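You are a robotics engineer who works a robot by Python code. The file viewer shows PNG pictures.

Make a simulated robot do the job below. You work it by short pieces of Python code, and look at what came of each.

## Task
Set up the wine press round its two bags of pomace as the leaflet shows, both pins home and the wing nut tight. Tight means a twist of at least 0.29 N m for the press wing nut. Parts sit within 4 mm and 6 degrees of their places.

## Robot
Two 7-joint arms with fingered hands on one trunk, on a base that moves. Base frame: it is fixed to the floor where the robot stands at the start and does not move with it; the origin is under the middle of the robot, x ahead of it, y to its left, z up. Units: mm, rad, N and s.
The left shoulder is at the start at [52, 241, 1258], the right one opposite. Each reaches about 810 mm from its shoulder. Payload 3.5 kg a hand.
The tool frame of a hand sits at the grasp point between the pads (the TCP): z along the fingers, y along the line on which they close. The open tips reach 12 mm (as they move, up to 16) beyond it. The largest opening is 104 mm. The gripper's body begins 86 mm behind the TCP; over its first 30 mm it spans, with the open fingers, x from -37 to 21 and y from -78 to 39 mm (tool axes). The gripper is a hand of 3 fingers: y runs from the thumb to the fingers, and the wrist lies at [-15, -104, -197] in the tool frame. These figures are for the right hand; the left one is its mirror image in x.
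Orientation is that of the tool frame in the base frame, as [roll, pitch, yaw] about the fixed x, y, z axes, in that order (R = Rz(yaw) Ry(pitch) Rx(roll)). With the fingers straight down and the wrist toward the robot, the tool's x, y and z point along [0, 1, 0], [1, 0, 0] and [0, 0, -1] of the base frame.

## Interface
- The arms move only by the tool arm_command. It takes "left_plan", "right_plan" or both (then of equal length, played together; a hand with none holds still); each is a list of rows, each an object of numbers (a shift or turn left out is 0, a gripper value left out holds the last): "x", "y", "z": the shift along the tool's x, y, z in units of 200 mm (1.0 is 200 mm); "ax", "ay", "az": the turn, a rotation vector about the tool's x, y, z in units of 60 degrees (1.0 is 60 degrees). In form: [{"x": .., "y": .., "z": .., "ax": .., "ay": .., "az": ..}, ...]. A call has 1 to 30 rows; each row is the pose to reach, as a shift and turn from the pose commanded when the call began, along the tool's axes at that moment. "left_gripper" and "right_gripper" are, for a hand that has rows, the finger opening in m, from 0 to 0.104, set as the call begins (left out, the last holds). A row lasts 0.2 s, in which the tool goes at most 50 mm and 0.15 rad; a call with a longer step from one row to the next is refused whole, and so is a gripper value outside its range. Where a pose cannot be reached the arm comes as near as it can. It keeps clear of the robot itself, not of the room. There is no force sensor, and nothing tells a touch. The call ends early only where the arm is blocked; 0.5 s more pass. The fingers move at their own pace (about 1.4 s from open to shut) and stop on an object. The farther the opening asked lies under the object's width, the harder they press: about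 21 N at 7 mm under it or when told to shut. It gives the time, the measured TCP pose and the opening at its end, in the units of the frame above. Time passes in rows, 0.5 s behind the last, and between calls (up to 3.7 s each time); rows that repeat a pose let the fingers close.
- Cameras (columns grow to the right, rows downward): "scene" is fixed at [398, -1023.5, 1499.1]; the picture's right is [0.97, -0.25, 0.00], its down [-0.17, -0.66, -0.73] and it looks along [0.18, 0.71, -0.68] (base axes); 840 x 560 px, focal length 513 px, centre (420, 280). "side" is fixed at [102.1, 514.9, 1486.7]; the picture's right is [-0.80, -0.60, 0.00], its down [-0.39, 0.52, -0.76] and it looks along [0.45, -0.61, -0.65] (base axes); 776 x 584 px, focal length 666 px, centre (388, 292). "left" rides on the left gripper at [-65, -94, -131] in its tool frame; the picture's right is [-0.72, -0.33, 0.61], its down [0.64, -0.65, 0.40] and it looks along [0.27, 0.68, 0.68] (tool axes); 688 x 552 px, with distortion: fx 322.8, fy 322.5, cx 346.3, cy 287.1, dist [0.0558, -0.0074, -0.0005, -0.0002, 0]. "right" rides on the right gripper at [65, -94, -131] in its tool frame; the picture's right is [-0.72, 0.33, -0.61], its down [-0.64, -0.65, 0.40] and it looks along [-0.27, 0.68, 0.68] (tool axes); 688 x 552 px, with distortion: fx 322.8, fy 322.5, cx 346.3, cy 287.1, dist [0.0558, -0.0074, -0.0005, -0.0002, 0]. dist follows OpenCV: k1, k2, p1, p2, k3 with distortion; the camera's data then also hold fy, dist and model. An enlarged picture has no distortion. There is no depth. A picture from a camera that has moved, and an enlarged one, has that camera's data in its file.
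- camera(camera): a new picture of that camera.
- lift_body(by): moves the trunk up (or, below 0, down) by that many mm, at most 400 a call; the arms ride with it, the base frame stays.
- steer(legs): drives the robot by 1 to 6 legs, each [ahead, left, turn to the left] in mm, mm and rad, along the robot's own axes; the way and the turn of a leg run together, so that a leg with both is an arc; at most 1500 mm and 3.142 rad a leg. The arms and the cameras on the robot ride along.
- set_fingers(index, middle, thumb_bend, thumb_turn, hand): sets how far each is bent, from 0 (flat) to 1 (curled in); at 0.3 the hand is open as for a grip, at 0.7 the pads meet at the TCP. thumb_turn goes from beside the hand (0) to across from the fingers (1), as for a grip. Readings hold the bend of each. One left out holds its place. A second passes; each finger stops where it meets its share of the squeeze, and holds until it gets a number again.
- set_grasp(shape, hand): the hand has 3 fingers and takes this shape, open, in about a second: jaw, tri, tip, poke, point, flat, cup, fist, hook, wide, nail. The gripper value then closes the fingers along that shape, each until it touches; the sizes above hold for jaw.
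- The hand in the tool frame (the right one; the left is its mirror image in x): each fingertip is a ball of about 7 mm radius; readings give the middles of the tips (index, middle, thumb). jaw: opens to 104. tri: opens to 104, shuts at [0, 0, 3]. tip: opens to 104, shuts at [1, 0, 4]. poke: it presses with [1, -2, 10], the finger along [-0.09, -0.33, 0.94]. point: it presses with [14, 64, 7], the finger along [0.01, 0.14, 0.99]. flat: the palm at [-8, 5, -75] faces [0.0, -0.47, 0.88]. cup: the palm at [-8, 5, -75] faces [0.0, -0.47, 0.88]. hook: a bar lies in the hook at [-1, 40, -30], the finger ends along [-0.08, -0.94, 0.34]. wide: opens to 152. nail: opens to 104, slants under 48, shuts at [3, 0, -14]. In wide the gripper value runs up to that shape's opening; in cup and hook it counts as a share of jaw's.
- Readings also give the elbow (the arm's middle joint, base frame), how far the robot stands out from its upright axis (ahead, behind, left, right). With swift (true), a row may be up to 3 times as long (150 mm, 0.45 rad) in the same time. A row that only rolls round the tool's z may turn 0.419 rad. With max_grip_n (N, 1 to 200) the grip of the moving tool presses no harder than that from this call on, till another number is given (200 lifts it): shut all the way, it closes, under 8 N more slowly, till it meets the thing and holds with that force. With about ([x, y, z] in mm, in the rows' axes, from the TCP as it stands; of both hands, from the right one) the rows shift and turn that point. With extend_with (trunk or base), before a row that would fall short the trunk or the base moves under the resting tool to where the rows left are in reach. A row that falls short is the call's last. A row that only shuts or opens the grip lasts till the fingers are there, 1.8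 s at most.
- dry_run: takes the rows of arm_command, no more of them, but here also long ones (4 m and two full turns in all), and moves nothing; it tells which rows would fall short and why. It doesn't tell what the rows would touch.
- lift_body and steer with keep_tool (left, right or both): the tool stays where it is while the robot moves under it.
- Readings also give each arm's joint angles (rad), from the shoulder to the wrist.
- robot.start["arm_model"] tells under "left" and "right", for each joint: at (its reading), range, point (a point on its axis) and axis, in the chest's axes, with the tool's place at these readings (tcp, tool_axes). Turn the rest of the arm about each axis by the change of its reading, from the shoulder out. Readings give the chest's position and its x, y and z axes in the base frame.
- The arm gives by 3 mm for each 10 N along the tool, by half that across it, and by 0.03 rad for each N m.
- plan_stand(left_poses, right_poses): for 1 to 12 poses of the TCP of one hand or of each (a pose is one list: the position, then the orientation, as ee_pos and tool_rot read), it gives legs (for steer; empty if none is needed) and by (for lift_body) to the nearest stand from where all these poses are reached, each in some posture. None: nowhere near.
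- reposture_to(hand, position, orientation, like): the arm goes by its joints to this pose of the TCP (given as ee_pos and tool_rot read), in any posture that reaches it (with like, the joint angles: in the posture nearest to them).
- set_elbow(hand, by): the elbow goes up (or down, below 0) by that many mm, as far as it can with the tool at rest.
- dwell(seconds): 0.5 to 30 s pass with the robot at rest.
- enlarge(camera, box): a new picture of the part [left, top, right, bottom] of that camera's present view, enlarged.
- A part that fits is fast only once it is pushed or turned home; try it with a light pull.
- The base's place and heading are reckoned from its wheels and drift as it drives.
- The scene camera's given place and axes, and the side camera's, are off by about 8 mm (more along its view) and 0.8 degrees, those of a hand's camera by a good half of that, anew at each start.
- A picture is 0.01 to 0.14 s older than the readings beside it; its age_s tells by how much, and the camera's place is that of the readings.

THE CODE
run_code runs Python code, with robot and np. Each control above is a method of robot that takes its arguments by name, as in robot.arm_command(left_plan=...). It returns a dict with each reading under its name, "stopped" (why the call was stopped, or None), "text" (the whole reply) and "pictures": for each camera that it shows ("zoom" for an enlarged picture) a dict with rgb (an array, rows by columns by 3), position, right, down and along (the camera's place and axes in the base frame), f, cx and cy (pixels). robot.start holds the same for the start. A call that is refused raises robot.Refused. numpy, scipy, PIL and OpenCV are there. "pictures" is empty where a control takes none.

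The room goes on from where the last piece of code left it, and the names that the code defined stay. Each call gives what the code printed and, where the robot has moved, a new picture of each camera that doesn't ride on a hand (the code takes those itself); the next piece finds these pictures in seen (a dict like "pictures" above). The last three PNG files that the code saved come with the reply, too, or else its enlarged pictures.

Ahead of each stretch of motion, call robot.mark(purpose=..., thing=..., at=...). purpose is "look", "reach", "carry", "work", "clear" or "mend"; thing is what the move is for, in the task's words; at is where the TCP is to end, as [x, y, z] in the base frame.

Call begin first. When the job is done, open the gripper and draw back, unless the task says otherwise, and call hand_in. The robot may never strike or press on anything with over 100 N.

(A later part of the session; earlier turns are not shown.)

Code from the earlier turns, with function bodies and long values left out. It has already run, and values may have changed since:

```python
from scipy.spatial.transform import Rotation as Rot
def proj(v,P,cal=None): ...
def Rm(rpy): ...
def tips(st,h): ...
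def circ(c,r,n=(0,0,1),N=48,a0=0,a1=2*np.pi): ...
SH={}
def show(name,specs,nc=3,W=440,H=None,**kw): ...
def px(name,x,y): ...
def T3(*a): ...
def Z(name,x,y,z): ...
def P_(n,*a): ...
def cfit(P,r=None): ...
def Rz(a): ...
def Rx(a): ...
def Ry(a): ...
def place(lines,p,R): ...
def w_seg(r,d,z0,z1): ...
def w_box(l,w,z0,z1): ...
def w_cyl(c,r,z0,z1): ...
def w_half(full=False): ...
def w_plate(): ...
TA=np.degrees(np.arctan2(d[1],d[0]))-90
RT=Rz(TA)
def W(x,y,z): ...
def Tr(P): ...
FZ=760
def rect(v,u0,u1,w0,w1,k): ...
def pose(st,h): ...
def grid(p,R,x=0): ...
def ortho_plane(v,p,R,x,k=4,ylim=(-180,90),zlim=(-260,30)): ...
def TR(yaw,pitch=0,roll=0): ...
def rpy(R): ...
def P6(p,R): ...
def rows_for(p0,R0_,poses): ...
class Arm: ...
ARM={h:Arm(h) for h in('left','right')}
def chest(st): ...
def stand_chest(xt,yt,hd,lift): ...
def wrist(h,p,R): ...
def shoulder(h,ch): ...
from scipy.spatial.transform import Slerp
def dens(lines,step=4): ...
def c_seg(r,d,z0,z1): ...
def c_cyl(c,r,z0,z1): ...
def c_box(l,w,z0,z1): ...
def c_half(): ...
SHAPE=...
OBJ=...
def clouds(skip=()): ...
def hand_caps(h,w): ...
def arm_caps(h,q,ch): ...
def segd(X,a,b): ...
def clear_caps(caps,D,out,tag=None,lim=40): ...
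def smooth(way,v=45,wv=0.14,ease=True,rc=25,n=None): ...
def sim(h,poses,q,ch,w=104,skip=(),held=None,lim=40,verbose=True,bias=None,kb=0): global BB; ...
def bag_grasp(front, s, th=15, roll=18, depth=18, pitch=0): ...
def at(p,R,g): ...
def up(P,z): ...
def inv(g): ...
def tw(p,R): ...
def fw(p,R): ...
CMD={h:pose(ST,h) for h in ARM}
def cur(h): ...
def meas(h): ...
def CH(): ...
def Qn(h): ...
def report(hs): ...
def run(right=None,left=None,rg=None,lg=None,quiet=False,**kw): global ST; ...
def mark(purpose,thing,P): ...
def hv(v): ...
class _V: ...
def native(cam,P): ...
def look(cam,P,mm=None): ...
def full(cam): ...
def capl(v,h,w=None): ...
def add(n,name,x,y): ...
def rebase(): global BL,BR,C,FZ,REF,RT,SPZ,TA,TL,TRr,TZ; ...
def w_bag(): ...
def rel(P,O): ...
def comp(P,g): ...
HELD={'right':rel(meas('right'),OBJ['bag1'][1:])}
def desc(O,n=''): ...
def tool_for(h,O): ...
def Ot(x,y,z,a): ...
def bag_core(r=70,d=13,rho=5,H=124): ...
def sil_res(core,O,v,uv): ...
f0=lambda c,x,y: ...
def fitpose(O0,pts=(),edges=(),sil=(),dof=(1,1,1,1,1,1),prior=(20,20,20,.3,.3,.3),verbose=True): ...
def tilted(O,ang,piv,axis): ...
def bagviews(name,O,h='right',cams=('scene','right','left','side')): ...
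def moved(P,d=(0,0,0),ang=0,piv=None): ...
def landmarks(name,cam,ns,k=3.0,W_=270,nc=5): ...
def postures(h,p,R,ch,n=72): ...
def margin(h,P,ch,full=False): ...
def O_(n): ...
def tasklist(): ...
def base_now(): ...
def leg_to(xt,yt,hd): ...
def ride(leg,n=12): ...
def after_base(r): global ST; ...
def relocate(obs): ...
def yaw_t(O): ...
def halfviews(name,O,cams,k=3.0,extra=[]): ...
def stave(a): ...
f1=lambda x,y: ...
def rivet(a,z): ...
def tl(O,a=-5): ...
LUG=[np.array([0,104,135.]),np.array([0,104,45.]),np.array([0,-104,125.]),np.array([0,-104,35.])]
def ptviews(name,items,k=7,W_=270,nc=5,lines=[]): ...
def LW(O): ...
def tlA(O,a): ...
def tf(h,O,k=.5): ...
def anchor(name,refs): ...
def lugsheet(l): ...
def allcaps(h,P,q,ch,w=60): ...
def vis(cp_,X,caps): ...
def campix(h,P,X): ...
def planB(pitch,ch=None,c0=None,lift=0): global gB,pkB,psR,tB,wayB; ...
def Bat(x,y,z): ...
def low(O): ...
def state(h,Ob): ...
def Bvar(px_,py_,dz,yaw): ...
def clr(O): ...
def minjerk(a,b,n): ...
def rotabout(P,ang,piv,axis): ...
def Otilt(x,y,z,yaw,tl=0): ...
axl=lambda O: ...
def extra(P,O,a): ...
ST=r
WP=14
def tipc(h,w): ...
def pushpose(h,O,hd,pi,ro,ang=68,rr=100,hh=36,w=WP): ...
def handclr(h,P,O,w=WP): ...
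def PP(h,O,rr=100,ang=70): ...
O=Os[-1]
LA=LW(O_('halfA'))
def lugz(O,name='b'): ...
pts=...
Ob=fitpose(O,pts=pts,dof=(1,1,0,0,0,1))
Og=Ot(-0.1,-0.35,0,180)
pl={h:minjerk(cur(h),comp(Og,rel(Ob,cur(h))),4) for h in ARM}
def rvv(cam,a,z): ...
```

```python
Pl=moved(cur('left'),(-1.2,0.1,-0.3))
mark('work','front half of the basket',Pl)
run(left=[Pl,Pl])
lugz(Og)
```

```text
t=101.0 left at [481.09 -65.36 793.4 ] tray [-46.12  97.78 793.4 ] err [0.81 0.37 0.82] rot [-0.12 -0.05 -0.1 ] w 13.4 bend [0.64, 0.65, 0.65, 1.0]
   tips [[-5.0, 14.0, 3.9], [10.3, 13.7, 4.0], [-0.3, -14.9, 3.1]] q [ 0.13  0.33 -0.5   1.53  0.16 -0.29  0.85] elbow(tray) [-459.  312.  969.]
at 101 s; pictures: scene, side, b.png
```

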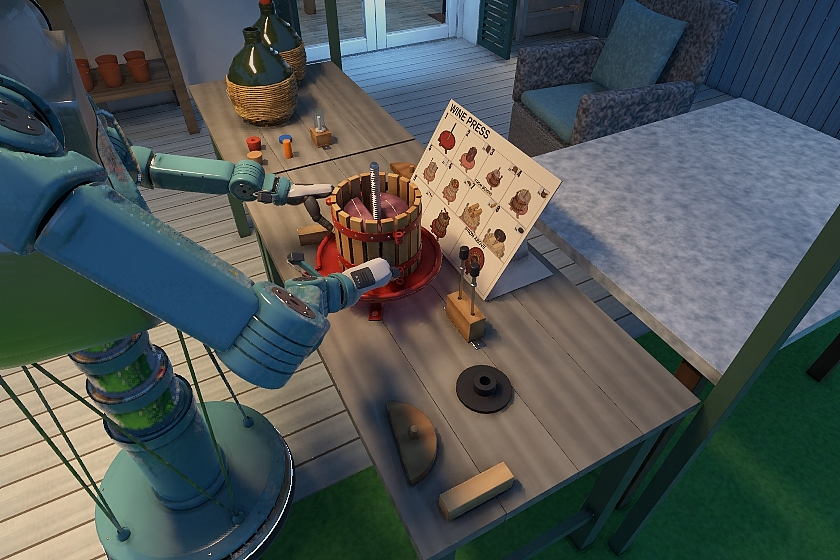

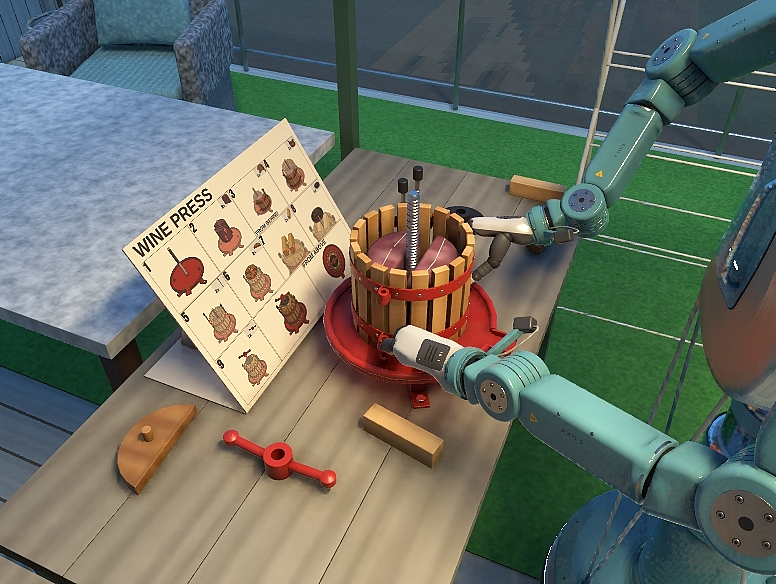

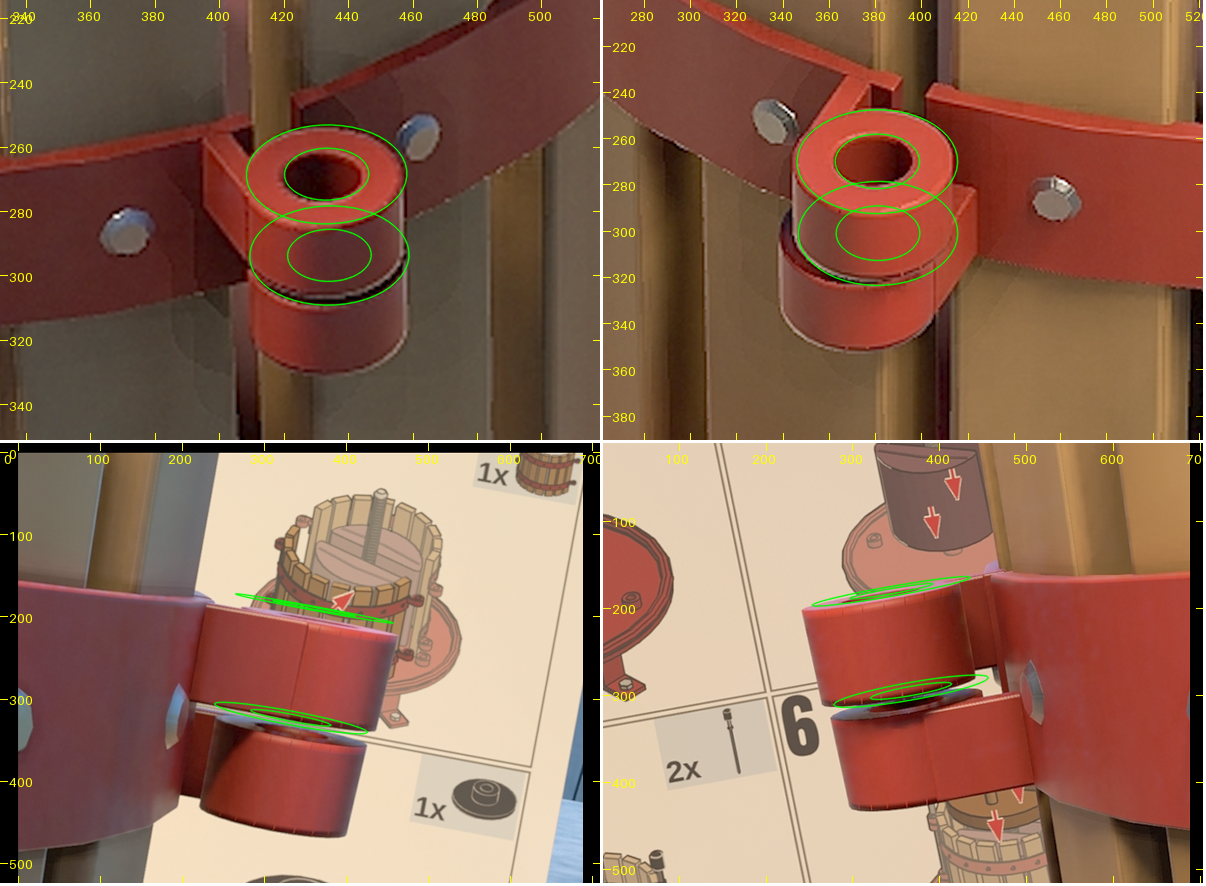

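```python
L0=cur('left'); R0_=cur('right')
L1=moved(L0,(0.3,-1.3,0)); L2=moved(L1,(-1.7,-0.3,0)); R1=moved(R0_,(0.2,1.0,0))
mark('work','front half of the basket',L2)
run(left=[L1,L2,L2],right=[R1,R1,R1])
lugz(Og)
```

```text
t=101.8 right at [ 522.7  -255.77  792.5 ] tray [-48.03 -97.11 792.5 ] err [-0.09 -2.27 -0.38] rot [-0.15 -0.07  0.1 ] w 14.5 bend [0.65, 0.64, 0.64, 1.0]
   tips [[6.3, 13.9, 4.8], [-11.0, 15.1, 4.7], [-0.1, -16.0, 2.2]] q [ 0.88  0.62 -1.78  1.57 -0.69 -0.79  2.65] elbow(tray) [-303. -404. 1069.]
t=101.8 left at [478.89 -66.56 791.7 ] tray [-48.53  97.11 791.7 ] err [-0.39  1.05 -0.88] rot [ 0.05  0.03 -0.02] w 13.0 bend [0.64, 0.65, 0.65, 1.0]
   tips [[-5.0, 14.0, 3.9], [10.3, 13.7, 4.0], [-0.3, -14.9, 3.1]] q [ 0.12  0.33 -0.5   1.54  0.15 -0.29  0.85] elbow(tray) [-462.  310.  969.]
at 102 s; pictures: scene, side, b.png
```

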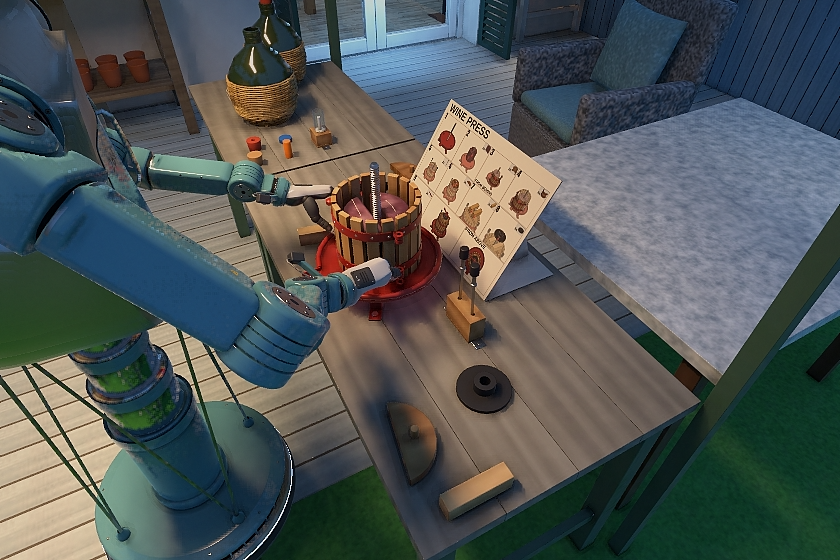

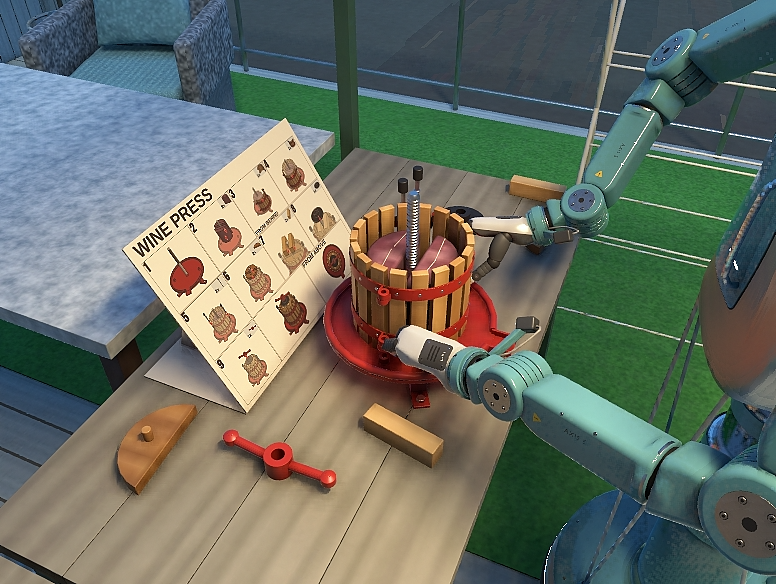

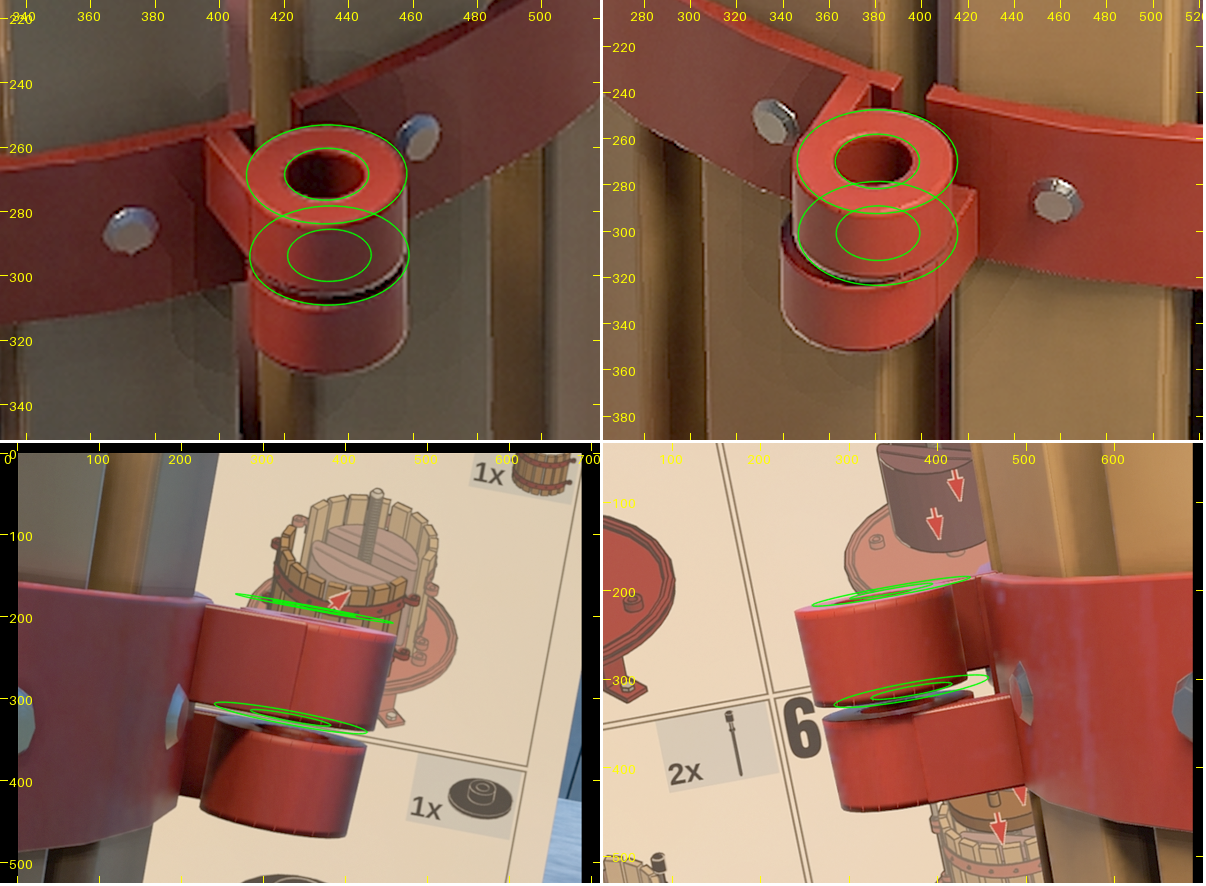

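```python
OBJ['halfB']=(OBJ['halfB'][0],*Ot(0.75,-0.4,0,179.65))
for n in ('pin1','pin2'): print(n,OBJ[n][1],OBJ[n][2][:,2],SHAPE[OBJ[n][0]].min(0),SHAPE[OBJ[n][0]].max(0))
for hd in (-30,-15,0,15,30,45):
    print(hd,[round(margin('right',(X,TR(TA+hd,pi)),CH()),2) for pi in (0,6) for X in (np.array([682,-317,878.]),np.array([685,-368.5,878.]),np.array([685,-368.5,960.]),W(0,-104,1085),W(0,-104,934),W(-40,0,1105),W(0,104,1085),W(0,104,934))])
c=np.array([684,-343,820.])
show('a',[(look('scene',c,170),c,4.2),(look('side',c+[0,0,40],120),c+[0,0,40],4.2),(look('right',c,200),c,4.2)],nc=3,W=460,H=760,gain=1.5)
```

```text
pin1 [ 681.17 -317.7   703.48] [0. 0. 1.] [-9. -9.  0.] [  9.   9. 184.]
pin2 [ 687.21 -367.62  703.49] [0. 0. 1.] [-9. -9.  0.] [  9.   9. 184.]
-30 [np.float64(0.71), np.float64(0.72), np.float64(0.54), np.float64(0.13), np.float64(0.4), np.float64(0.03), np.float64(0.01), np.float64(-0.05), np.float64(0.7), np.float64(0.72), np.float64(0.55), np.float64(0.1), np.float64(0.38), np.float64(0.0), np.float64(0.0), np.float64(-0.07)]
-15 [np.float64(0.79), np.float64(0.83), np.float64(0.66), np.float64(0.2), np.float64(0.5), np.float64(0.09), np.float64(0.12), np.float64(0.11), np.float64(0.82), np.float64(0.88), np.float64(0.7), np.float64(0.22), np.float64(0.5), np.float64(0.09), np.float64(0.14), np.float64(0.12)]
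0 [np.float64(0.83), np.float64(0.91), np.float64(0.76), np.float64(0.34), np.float64(0.62), np.float64(0.21), np.float64(0.21), np.float64(0.23), np.float64(0.87), np.float64(0.95), np.float64(0.82), np.float64(0.35), np.float64(0.66), np.float64(0.2), np.float64(0.24), np.float64(0.25)]
15 [np.float64(0.8), np.float64(0.86), np.float64(0.79), np.float64(0.42), np.float64(0.75), np.float64(0.3), np.float64(0.29), np.float64(0.32), np.float64(0.9), np.float64(0.95), np.float64(0.89), np.float64(0.47), np.float64(0.73), np.float64(0.33), np.float64(0.33), np.float64(0.36)]
30 [np.float64(0.7), np.float64(0.74), np.float64(0.8), np.float64(0.5), np.float64(0.83), np.float64(0.41), np.float64(0.32), np.float64(0.38), np.float64(0.79), np.float64(0.82), np.float64(0.89), np.float64(0.59), np.float64(0.77), np.float64(0.47), np.float64(0.38), np.float64(0.43)]
45 [np.float64(0.53), np.float64(0.56), np.float64(0.75), np.float64(0.54), np.float64(0.87), np.float64(0.46), np.float64(0.35), np.float64(0.41), np.float64(0.61), np.float64(0.63), np.float64(0.82), np.float64(0.63), np.float64(0.86), np.float64(0.54), np.float64(0.41), np.float64(0.48)]
at 102 s; pictures: a.png
```

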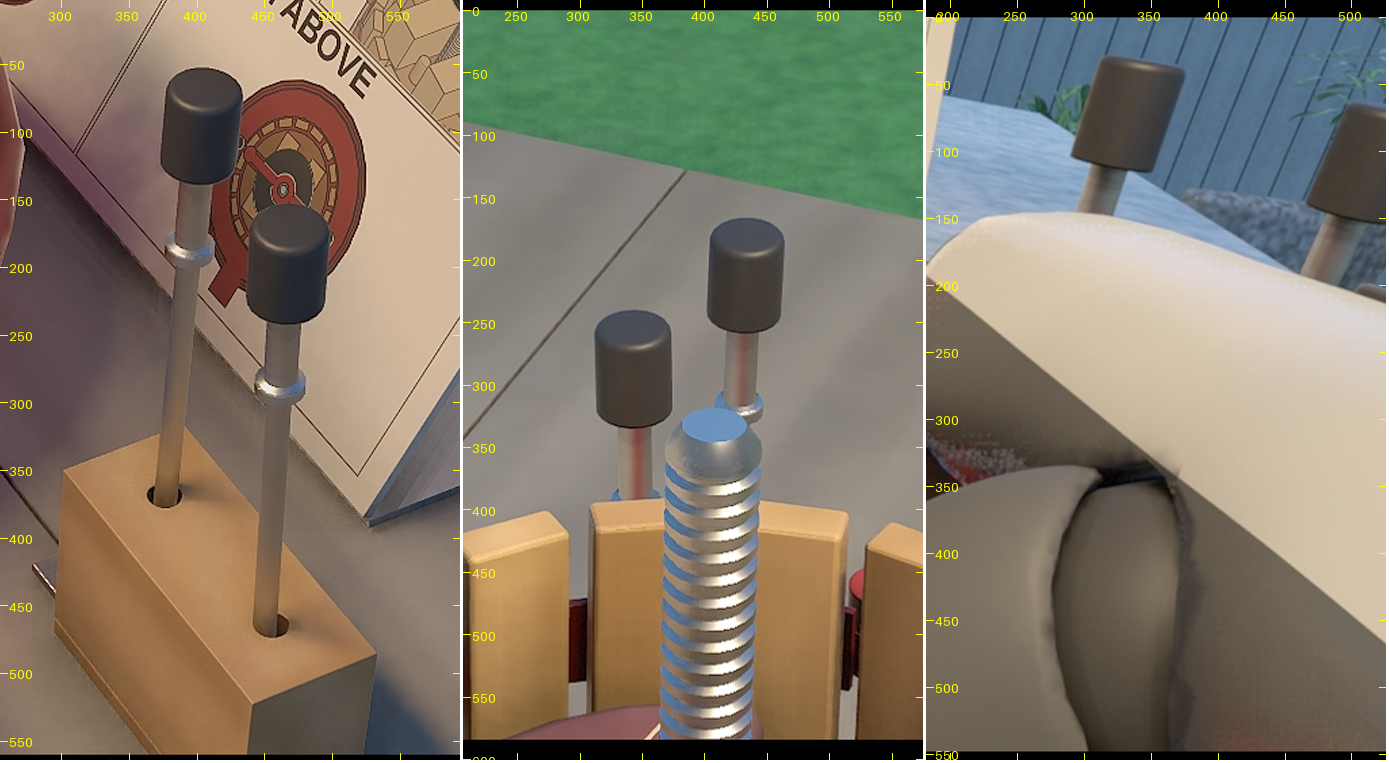

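```python
H1,e1=T3(('a',201,126),('a',633,369),('a',1128,114)); H2,e2=T3(('a',288,264),('a',746,275)); print(H1,e1,H2,e2,Tr(H1),Tr(H2))
B1=Z('a',167,497,760); B2=Z('a',266,628,760); print(B1,B2)
def axisR(u):
    u=np.array(u,float)/np.linalg.norm(u); return Rot.align_vectors([u],[[0,0,1.]])[0].as_matrix()
def w_pin(): 
    L=[circ([0,0,z],9) for z in (160,184)]+[circ([0,0,136],6),circ([0,0,0],3),np.array([[0,0,0],[0,0,184.]])]
    return L
for n,H,B in (('pin1',H1,B1),('pin2',H2,B2)):
    R=axisR(H-B); OBJ[n]=(OBJ[n][0],H-R@[0,0,172],R); print(n,OBJ[n][1],np.degrees(RT.T@R[:,2])[:2])
show('b',[(SH['a'][0][0][0],c,4.2),(SH['a'][0][1][0],c+[0,0,40],4.2),(SH['a'][0][2][0],c+[0,0,40],4.2)],nc=3,W=460,H=760,gain=1.5,lines=place(w_pin(),*O_('pin1'))+place(w_pin(),*O_('pin2')))
```

```text
[ 682.13 -315.91  876.6 ] [0.4 0.2 0.5] [ 685.3  -366.42  876.97] [0. 0.] [  93.97 -191.3   876.6 ] [  85.79 -241.25  876.97]
[ 679.75 -320.9   760.  ] [ 688.8  -369.79  760.  ]
pin1 [ 678.62 -323.26  704.79] [1.69 2.12]
pin2 [ 690.44 -371.37  705.11] [-1.3   1.99]
at 102 s; pictures: b.png
```

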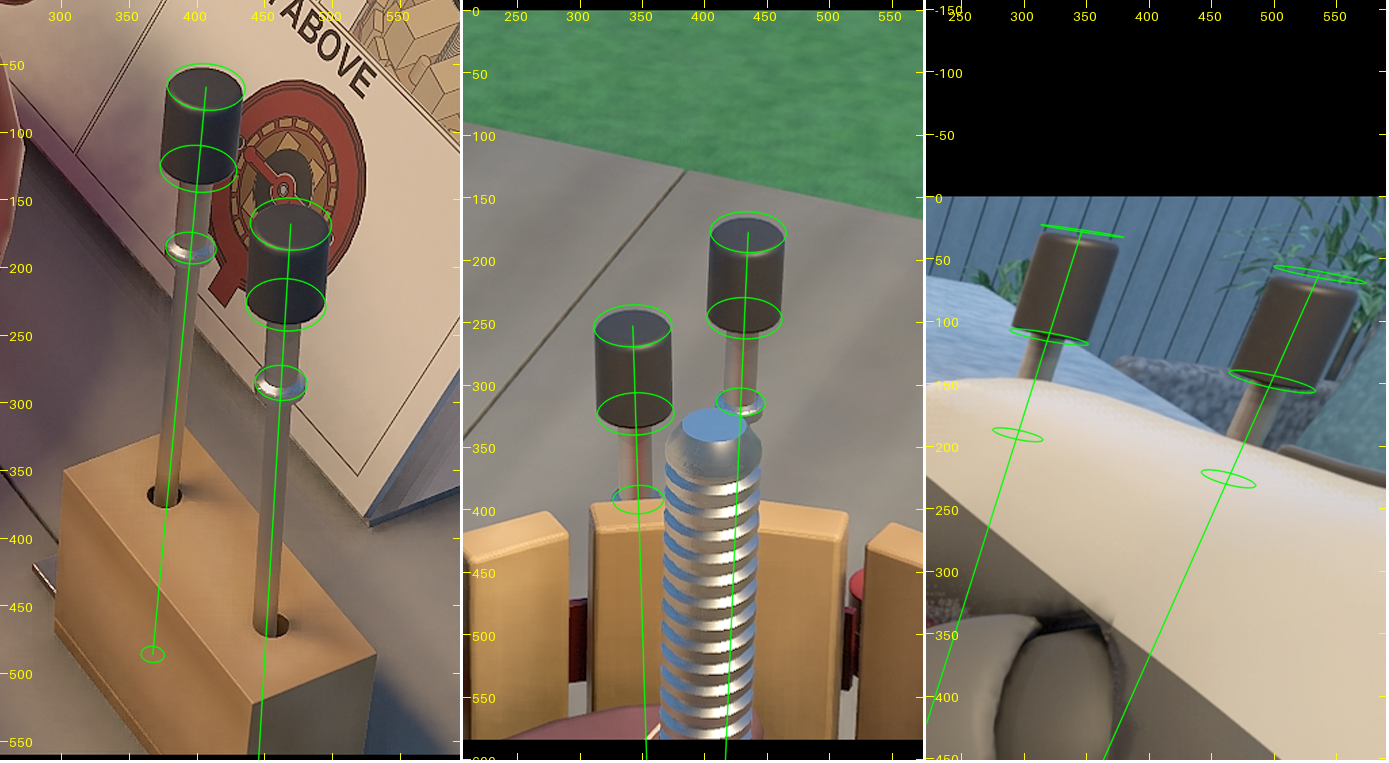

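```python
def gpin(O,hd,up_=0,hz=173.):
    R=O[1]@TR(TA+hd); X=O[0]+O[1]@[0,0,hz+up_]
    return (X-R@[-1.8,0.6,3.6],R)
P0=cur('right'); L0=cur('left')
G1=gpin(O_('pin1'),15); Gp=gpin(O_('pin1'),15,35)
sl=Slerp([0,1],Rot.from_matrix([P0[1],Gp[1]]))
way=[P0,moved(P0,(-4,-12,3)),(W(-30,-165,880),sl(.45).as_matrix()),(W(60,-190,935),sl(.95).as_matrix()),Gp]
ps=smooth(way,v=36,wv=.11,rc=14)
q,_=sim('right',ps,Qn('right'),CH(),[14,20,30,40]+[44]*30)
for Lp in [(W(-85,165,850),TR(TA-3,22,-30)),(W(-95,175,880),TR(TA-10,20,-20)),(W(-100,190,900),TR(TA-20,20,-10))]:
    pl=smooth([L0,moved(L0,(-4,12,3)),Lp],v=30,wv=.11,rc=14)
    ql,_=sim('left',pl,Qn('left'),CH(),WP)
    caps=allcaps('left',Lp,ql,CH(),WP)
    for nm,X in [('tip',W(0,104,FZ+160)),('LU',W(0,104,FZ+135)),('LL',W(0,104,FZ+45)),('S',W(0,104,FZ+10))]:
        cp_,uv,dz=campix('left',Lp,X)
        print('   ',nm,'side %.0f'%vis(np.array([102.1,514.9,1486.7]),X,caps),'hand',uv.round(),round(dz),round(vis(cp_,X,caps)),Tr(cp_).round())
```

```text
right rows 11 ikerr 0.1 q_end [ 1.85  0.3  -2.54  1.2   1.56 -0.33  0.86] margin [1.02 0.71 0.   0.66 1.3  1.23 0.38] elbow_end(tray) [-194. -323. 1289.] maxdq 0.35
    [(9.9, 'tip-halfB', 0), (13.4, 'tip-tray', 0), (13.6, 'idx-halfB', 0), (17.9, 'mid-halfB', 0), (20.0, 'tip-halfA', 0), (20.5, 'tip-pin1', 9), (20.6, 'mid-halfA', 0), (20.8, 'idx-halfA', 2), (25.4, 'thb-tray', 0)]
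left rows 5 ikerr 0.0 q_end [-0.03  0.55 -0.39  1.91  0.19 -0.48  0.89] margin [1.12 0.77 2.08 0.6  2.67 1.53 2.12] elbow_end(tray) [-504.  376.  993.] maxdq 0.11
    [(11.1, 'tip-tray', 0), (12.1, 'tip-halfB', 0), (15.4, 'idx-halfB', 0), (20.1, 'idx-halfA', 0), (20.7, 'tip-halfA', 0), (20.8, 'mid-halfA', 0), (23.5, 'mid-halfB', 0), (23.5, 'thb-tray', 0), (24.7, 'mid-tray', 0)]
    tip side 72 hand [  51. -123.] 213 48 [-221.  158.  957.]
    LU side 58 hand [ 57. -86.] 225 45 [-221.  158.  957.]
    LL side 13 hand [74. 21.] 266 30 [-221.  158.  957.]
    S side 3 hand [79. 54.] 282 27 [-221.  158.  957.]
left rows 6 ikerr 0.0 q_end [ 0.06  0.73 -0.47  2.05  0.27 -0.63  0.83] margin [1.21 0.77 2.07 0.46 2.59 1.37 2.15] elbow_end(tray) [-482.  420. 1024.] maxdq 0.13
    [(11.6, 'tip-tray', 0), (11.8, 'tip-halfB', 0), (15.0, 'idx-halfB', 0), (20.3, 'idx-halfA', 0), (20.6, 'mid-halfA', 0), (20.9, 'tip-halfA', 0), (23.4, 'mid-halfB', 0), (24.1, 'thb-tray', 0), (25.4, 'mid-tray', 0)]
    tip side 54 hand [ 33. -95.] 237 42 [-231.  168.  987.]
    LU side 44 hand [ 44. -66.] 249 39 [-231.  168.  987.]
    LL side 9 hand [78. 22.] 292 32 [-231.  168.  987.]
    S side 21 hand [88. 50.] 309 32 [-231.  168.  987.]
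left rows 7 ikerr 0.0 q_end [ 0.19  0.93 -0.59  2.11  0.37 -0.62  0.72] margin [1.27 0.77 1.97 0.41 2.49 1.38 2.15] elbow_end(tray) [-459.  460. 1067.] maxdq 0.12
    [(11.6, 'tip-halfB', 0), (11.6, 'tip-tray', 0), (14.8, 'idx-halfB', 0), (20.1, 'idx-halfA', 0), (20.3, 'mid-halfA', 0), (20.7, 'tip-halfA', 0), (23.2, 'mid-halfB', 0), (24.1, 'thb-tray', 0), (25.5, 'mid-tray', 0)]
    tip side 43 hand [ 22. -80.] 260 35 [-242.  189. 1000.]
    LU side 32 hand [ 37. -56.] 271 34 [-242.  189. 1000.]
    LL side 18 hand [84. 17.] 311 36 [-242.  189. 1000.]
    S side 27 hand [99. 40.] 327 39 [-242.  189. 1000.]
at 102 s; pictures: none, as the robot has not moved
```

```python
def dry(h,ps):
    r=robot.dry_run(**{h+'_plan':rows_for(*CMD[h],[fw(*x) for x in ps])}); print(r['text'][:600])
dry('right',ps)
dry('right',ps[1::3]+[G1,up(G1,200),(W(0,-104,1085),TR(TA+15)),(W(0,-104,934),TR(TA+15))])
print(margin('right',Gp,CH(),True))
```

```text
every row is in reach
right fingertips at the last pose, as now bent (base frame): [[691.0, -297.0, 911.0], [700.0, -312.0, 911.0], [668.0, -316.0, 913.0]]
every row is in reach
right fingertips at the last pose, as now bent (base frame): [[581.0, -236.0, 929.0], [589.0, -251.0, 929.0], [558.0, -255.0, 930.0]]
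(np.float64(0.8094586865942286), array([ 1.03,  0.42, -0.87,  1.2 ,  0.68, -1.11,  0.32]))
at 102 s; pictures: scene, side
```

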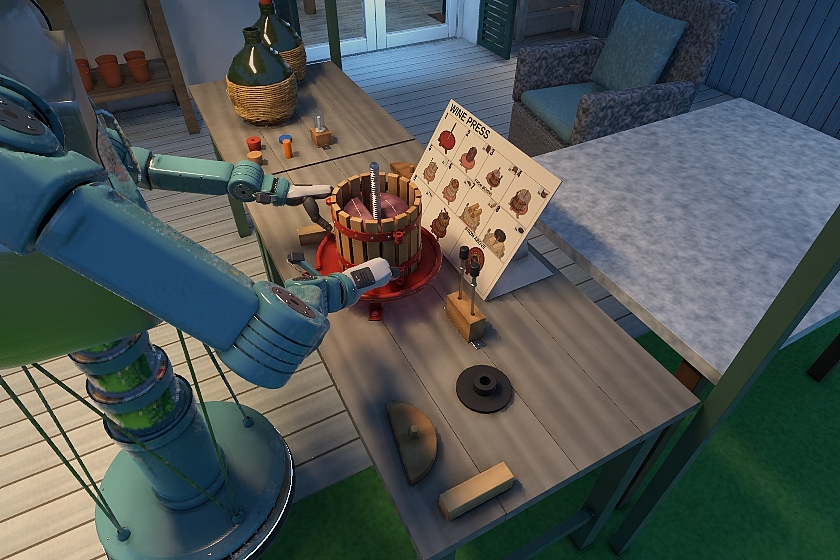

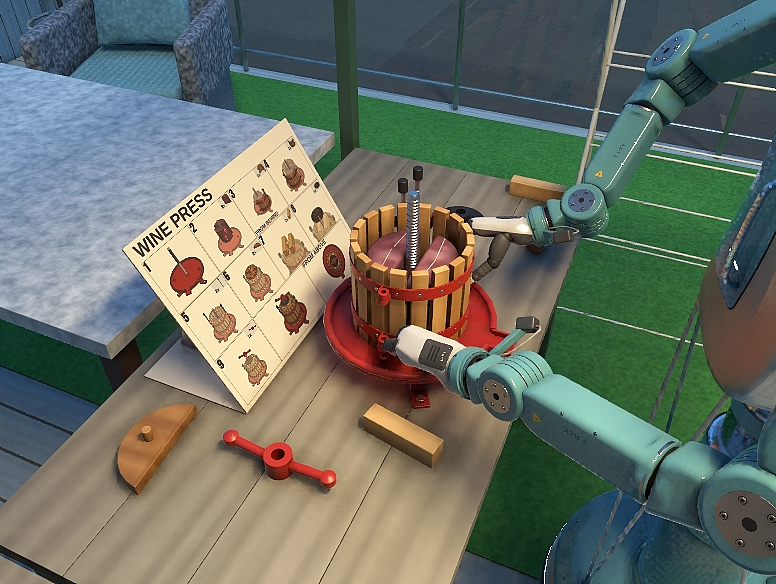

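```python
Lp=(W(-100,185,895),TR(TA-15,20,-15))
pl=smooth([L0,moved(L0,(-4,12,3)),Lp],v=32,wv=.11,rc=14); n=len(pl)
Pm=(W(-35,-160,870),sl(.4).as_matrix())
ps1=smooth([P0,moved(P0,(-4,12*-1,3)),Pm],v=32,wv=.11,rc=14,n=n)
mark('clear','front half of the basket',Pm)
run(right=ps1,left=pl)
G0=gpin(O_('pin1'),15,14)
ps2=smooth([Pm,(W(60,-188,930),sl(.95).as_matrix()),gpin(O_('pin1'),15,40),G0],v=34,wv=.1,rc=18)
q,_=sim('right',ps2,Qn('right'),CH(),44)
mark('reach','first pin',G1)
run(right=ps2,rg=44)
c=H1
tp=[tw(t,np.eye(3))[0] for t in tips(ST,'right')]
show('a',[(look(cam,c,90),c,5) for cam in ('scene','side','right')],nc=3,W=440,H=500,gain=1.5,lines=place(w_pin(),*O_('pin1')),pts=tp)
lugsheet(LW(O_('halfA'))) if False else None
```

```text
t=103.7 right at [ 550.55 -314.64  868.6 ] tray [ -34.02 -160.71  868.6 ] err [ 1.12 -0.47 -1.4 ] rot [0.04 0.04 0.06] w 14.2 bend [0.64, 0.64, 0.64, 1.0]
   tips [[6.3, 13.9, 4.8], [-11.0, 15.1, 4.7], [-0.1, -16.0, 2.2]] q [ 1.33  0.84 -1.98  1.86 -0.05 -0.7   2.1 ] elbow(tray) [-276. -457. 1176.]
t=103.7 left at [407.87   5.33 894.3 ] tray [-101.72  183.02  894.3 ] err [-1.24 -2.31 -0.7 ] rot [ 0.22  0.13 -0.3 ] w 14.6 bend [0.66, 0.65, 0.65, 1.0]
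   tips [[-5.5, 13.6, 3.7], [10.3, 13.7, 4.0], [-0.3, -14.9, 3.1]] q [ 0.12  0.86 -0.54  2.1   0.31 -0.64  0.8 ] elbow(tray) [-468.  445. 1050.]
right rows 8 ikerr 0.0 q_end [ 1.8   0.29 -2.55  1.16  1.53 -0.3   0.9 ] margin [1.05 0.69 0.   0.67 1.32 1.33 0.99] elbow_end(tray) [-192. -318. 1274.] maxdq 0.39
    [(13.6, 'tip-pin1', 7), (23.4, 'idx-pin1', 7), (26.1, 'thb-pin1', 7), (26.3, 'mid-pin1', 7), (32.4, 'tip-pin2', 7), (34.2, 'tip-halfA', 0), (34.8, 'tip-halfB', 0), (35.0, 'idx-halfB', 0), (36.1, 'idx-halfA', 0)]
t=105.8 right at [ 680.35 -314.28  894.8 ] tray [  92.6  -189.31  894.8 ] err [-0.79 -0.47 -0.35] rot [-0.13 -0.1  -0.04] w 43.2 bend [0.53, 0.53, 0.53, 1.0]
   tips [[5.7, 29.0, 4.1], [-11.6, 29.7, 4.4], [0.0, -30.2, 3.2]] q [ 1.64  0.44 -2.17  1.17  1.28 -0.52  0.82] elbow(tray) [-202. -354. 1237.]
chest moved [ 0.7 -0.4  2.1]
at 106 s; pictures: scene, side, a.png
```

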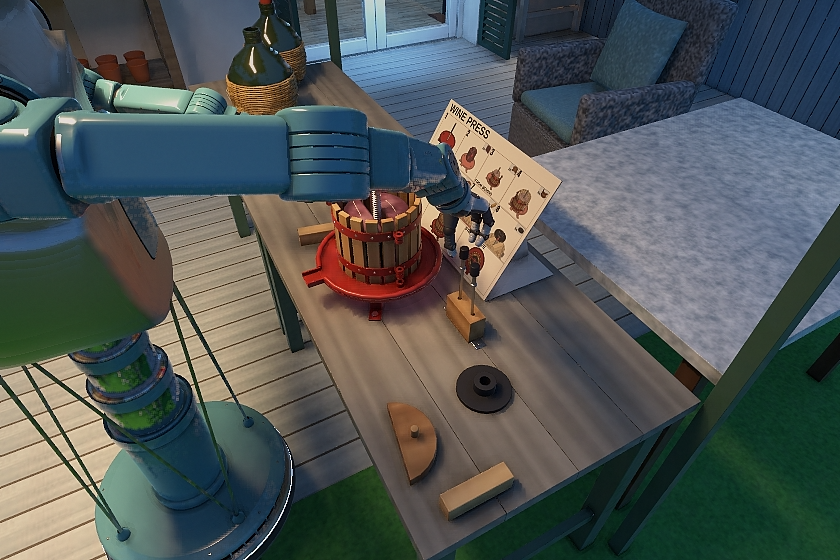

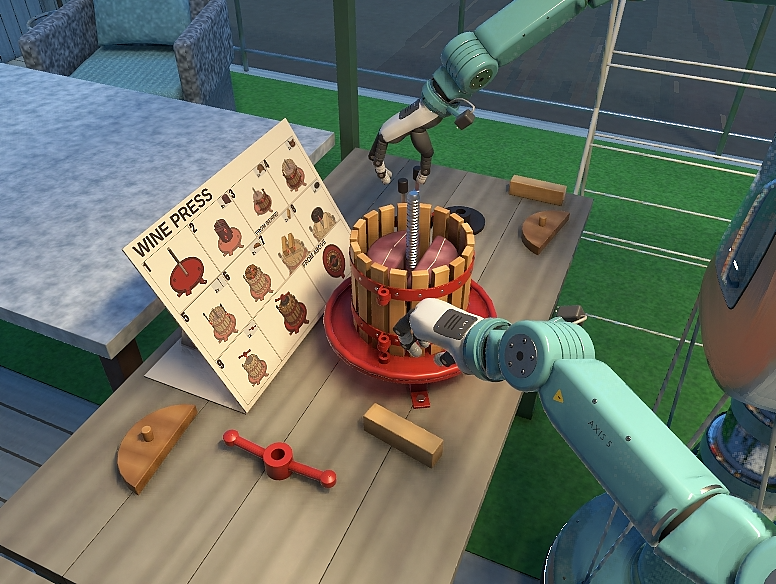

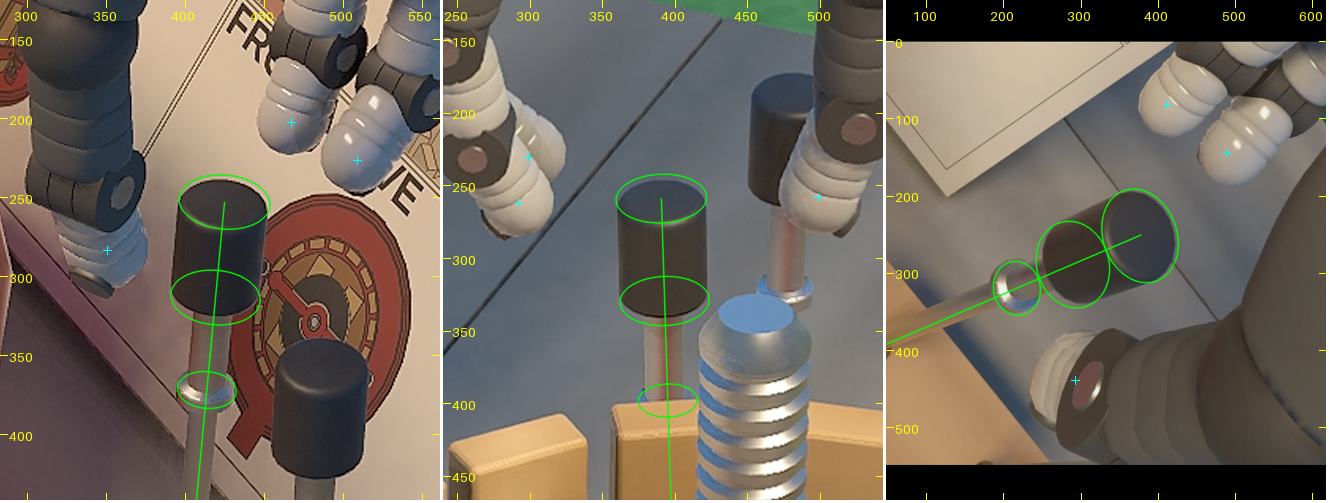

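```python
mark('reach','first pin',G1)
run(right=minjerk(cur('right'),G1,2),rg=30,quiet=True)
run(right=[G1]*3,rg=9)
tp=[tw(t,np.eye(3))[0] for t in tips(ST,'right')]; state('right',O_('pin1'))
cR=W(0,-104,FZ+130); cL=W(0,104,FZ+128); cRl=W(0,-104,FZ+28); cLl=W(0,104,FZ+28)
ln=place(w_half(),*O_('halfA'))[-8:]+[circ(W(0,s*104,770.5),r_) for s in (-1,1) for r_ in (4.7,9)]
show('a',[(look(cam,H1,90),H1,5,{'lines':place(w_pin(),*O_('pin1')),'pts':tp}) for cam in ('scene','side','right')]+[(look('scene',cR),cR,8),(look('scene',cRl),cRl,8),(look('side',cL),cL,8),(look('side',cLl),cLl,8),(look('left',cL),cL,8),(look('left',cLl),cLl,8)],nc=3,W=440,H=400,gain=1.5,lines=ln)
```

```text
t=108.5 right at [ 680.45 -315.08  881.1 ] tray [  92.51 -190.11  881.1 ] err [-0.4  -0.67 -0.07] rot [-0.21 -0.08  0.02] w 15.1 bend [0.69, 0.64, 0.65, 1.0]
   tips [[6.0, 11.4, 3.7], [-12.0, 15.4, 2.7], [1.2, -10.1, 1.1]] q [ 1.61  0.42 -2.17  1.14  1.26 -0.5   0.83] elbow(tray) [-200. -352. 1226.]
tips in part frame [array([  5.5,  11.3, 172.8]), array([ 17.5,  -2.8, 173.8]), array([-11.3,  -3. , 175.4])]
up in own heading [1.17 2.45]
at 108 s; pictures: scene, side, a.png
```

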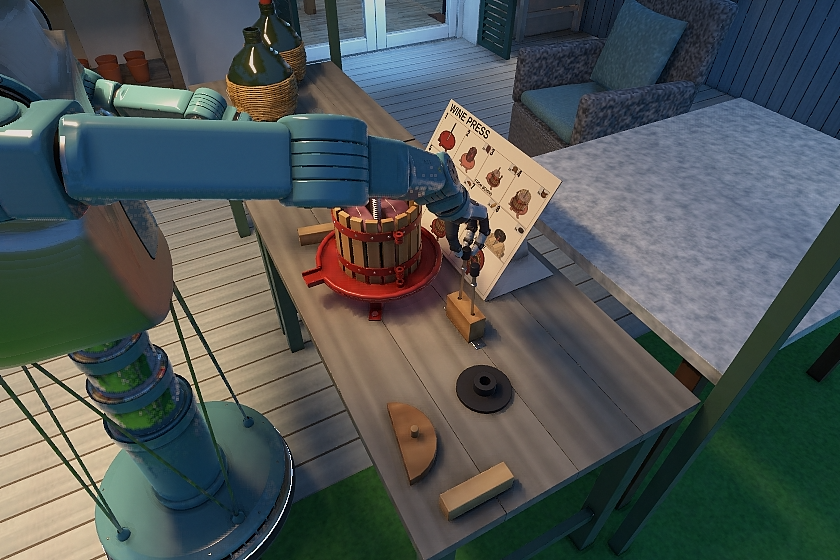

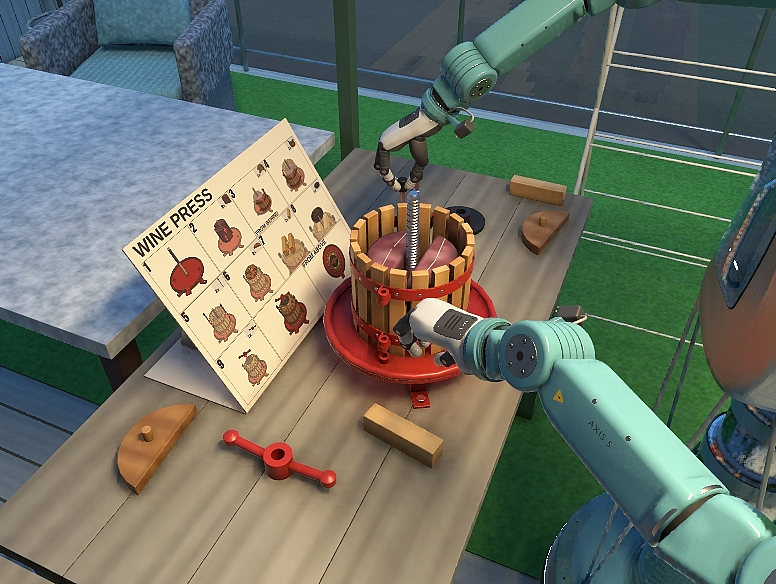

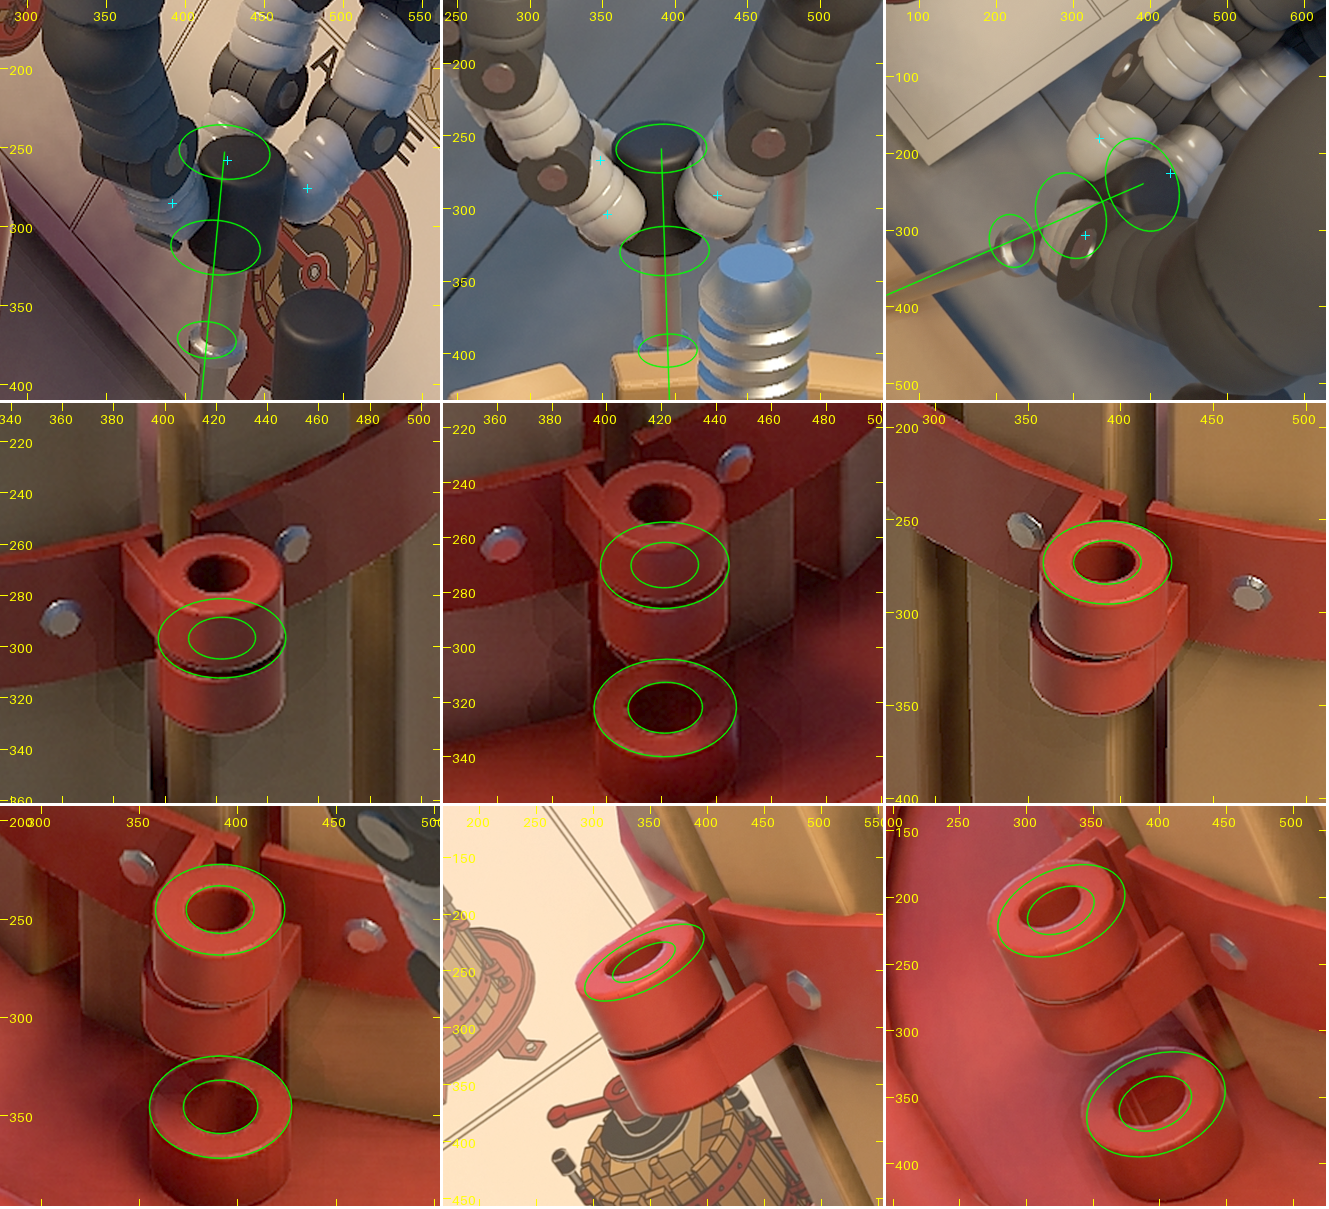

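```python
Op=fitpose(O_('pin1'),pts=[([0,0,172],*px('a',238,202)),([0,0,172],*px('a',661,190)),([0,0,135.5],*px('a',217,347)),([0,0,135.5],*px('a',661,343)),([0,0,135.5],*px('a',1016,249)),([0,0,55],SH['a'][0][0][0],proj(SH['a'][0][0][0],np.array([679.3,-321.5,760])))],dof=(1,1,1,1,1,0))
Op=(Op[0],axisR(Op[1][:,2])); OBJ['pin1']=(OBJ['pin1'][0],*Op); state('right',Op)
HELD['right']=rel(cur('right'),Op)
def pinpose(x,y,ztip,hd):
    """tool pose that holds the pin upright with its tip there"""
    g=HELD['right']; u=g[1][:,2]; R=TR(TA+hd); R=Rot.align_vectors([[0,0,1.]],[R@u])[0].as_matrix()@R
    return (W(x,y,ztip)-R@g[0],R)
P0=cur('right'); Pa=(P0[0]+Op[1][:,2]*75,P0[1]); Pf=pinpose(0,-104.2,905,15)
Pb=pinpose(45,-145,915,15)
ps=[(P0[0]+Op[1][:,2]*d,P0[1]) for d in (5,18,42)]+smooth([(P0[0]+Op[1][:,2]*42,P0[1]),Pa,Pb,Pf],v=36,wv=.1,rc=25)
print([Tr(p[0]).round() for p in ps])
q,_=sim('right',ps,Qn('right'),CH(),15,held=('pin1',*HELD['right'])); dry('right',ps)
```

```text
fit res [-0.3  0.7 -0.2 -0.2  0.  -0.2  1.2  0.3  1.1 -0.9 -0.   0.1] sd [0.19 0.22 0.24] [0.32 0.21 0.  ]
 tray pos [  87.11 -196.87  704.96] above floor -55.5 yaw -12.88 up axis (deg, tray x,y) [2.93 0.78]
tips in part frame [array([  2.9,  14. , 172.5]), array([ 14.8,  -0. , 174.2]), array([-13.9,  -0.2, 175. ])]
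up in own heading [2.68 1.41]
[array([  93., -189.,  886.]), array([  94., -189.,  899.]), array([  95., -189.,  923.]), array([  96., -188.,  941.]), array([  90., -183.,  972.]), array([  79., -172., 1001.]), array([  67., -162., 1030.]), array([  55., -152., 1059.]), array([  42., -140., 1083.]), array([  21., -121., 1087.]), array([   4., -106., 1083.]), array([  -3.,  -99., 1081.])]
right rows 12 ikerr 0.1 q_end [ 2.1   0.5  -2.08  1.82  1.21 -0.92  1.26] margin [0.86 0.83 0.4  0.69 1.52 1.08 1.75] elbow_end(tray) [-229. -371. 1365.] maxdq 0.11
    [(1.4, 'pin1-holder', 1), (9.6, 'pin1-halfB', 11), (10.1, 'pin1-halfA', 11), (29.8, 'pin1-pin2', 1), (31.5, 'tip-pin2', 0), (34.3, 'thb-pin2', 0)]
every row is in reach
right fingertips at the last pose, as now bent (base frame): [[574.0, -234.0, 1078.0], [586.0, -248.0, 1078.0], [558.0, -248.0, 1080.0]]
at 108 s; pictures: scene, side
```

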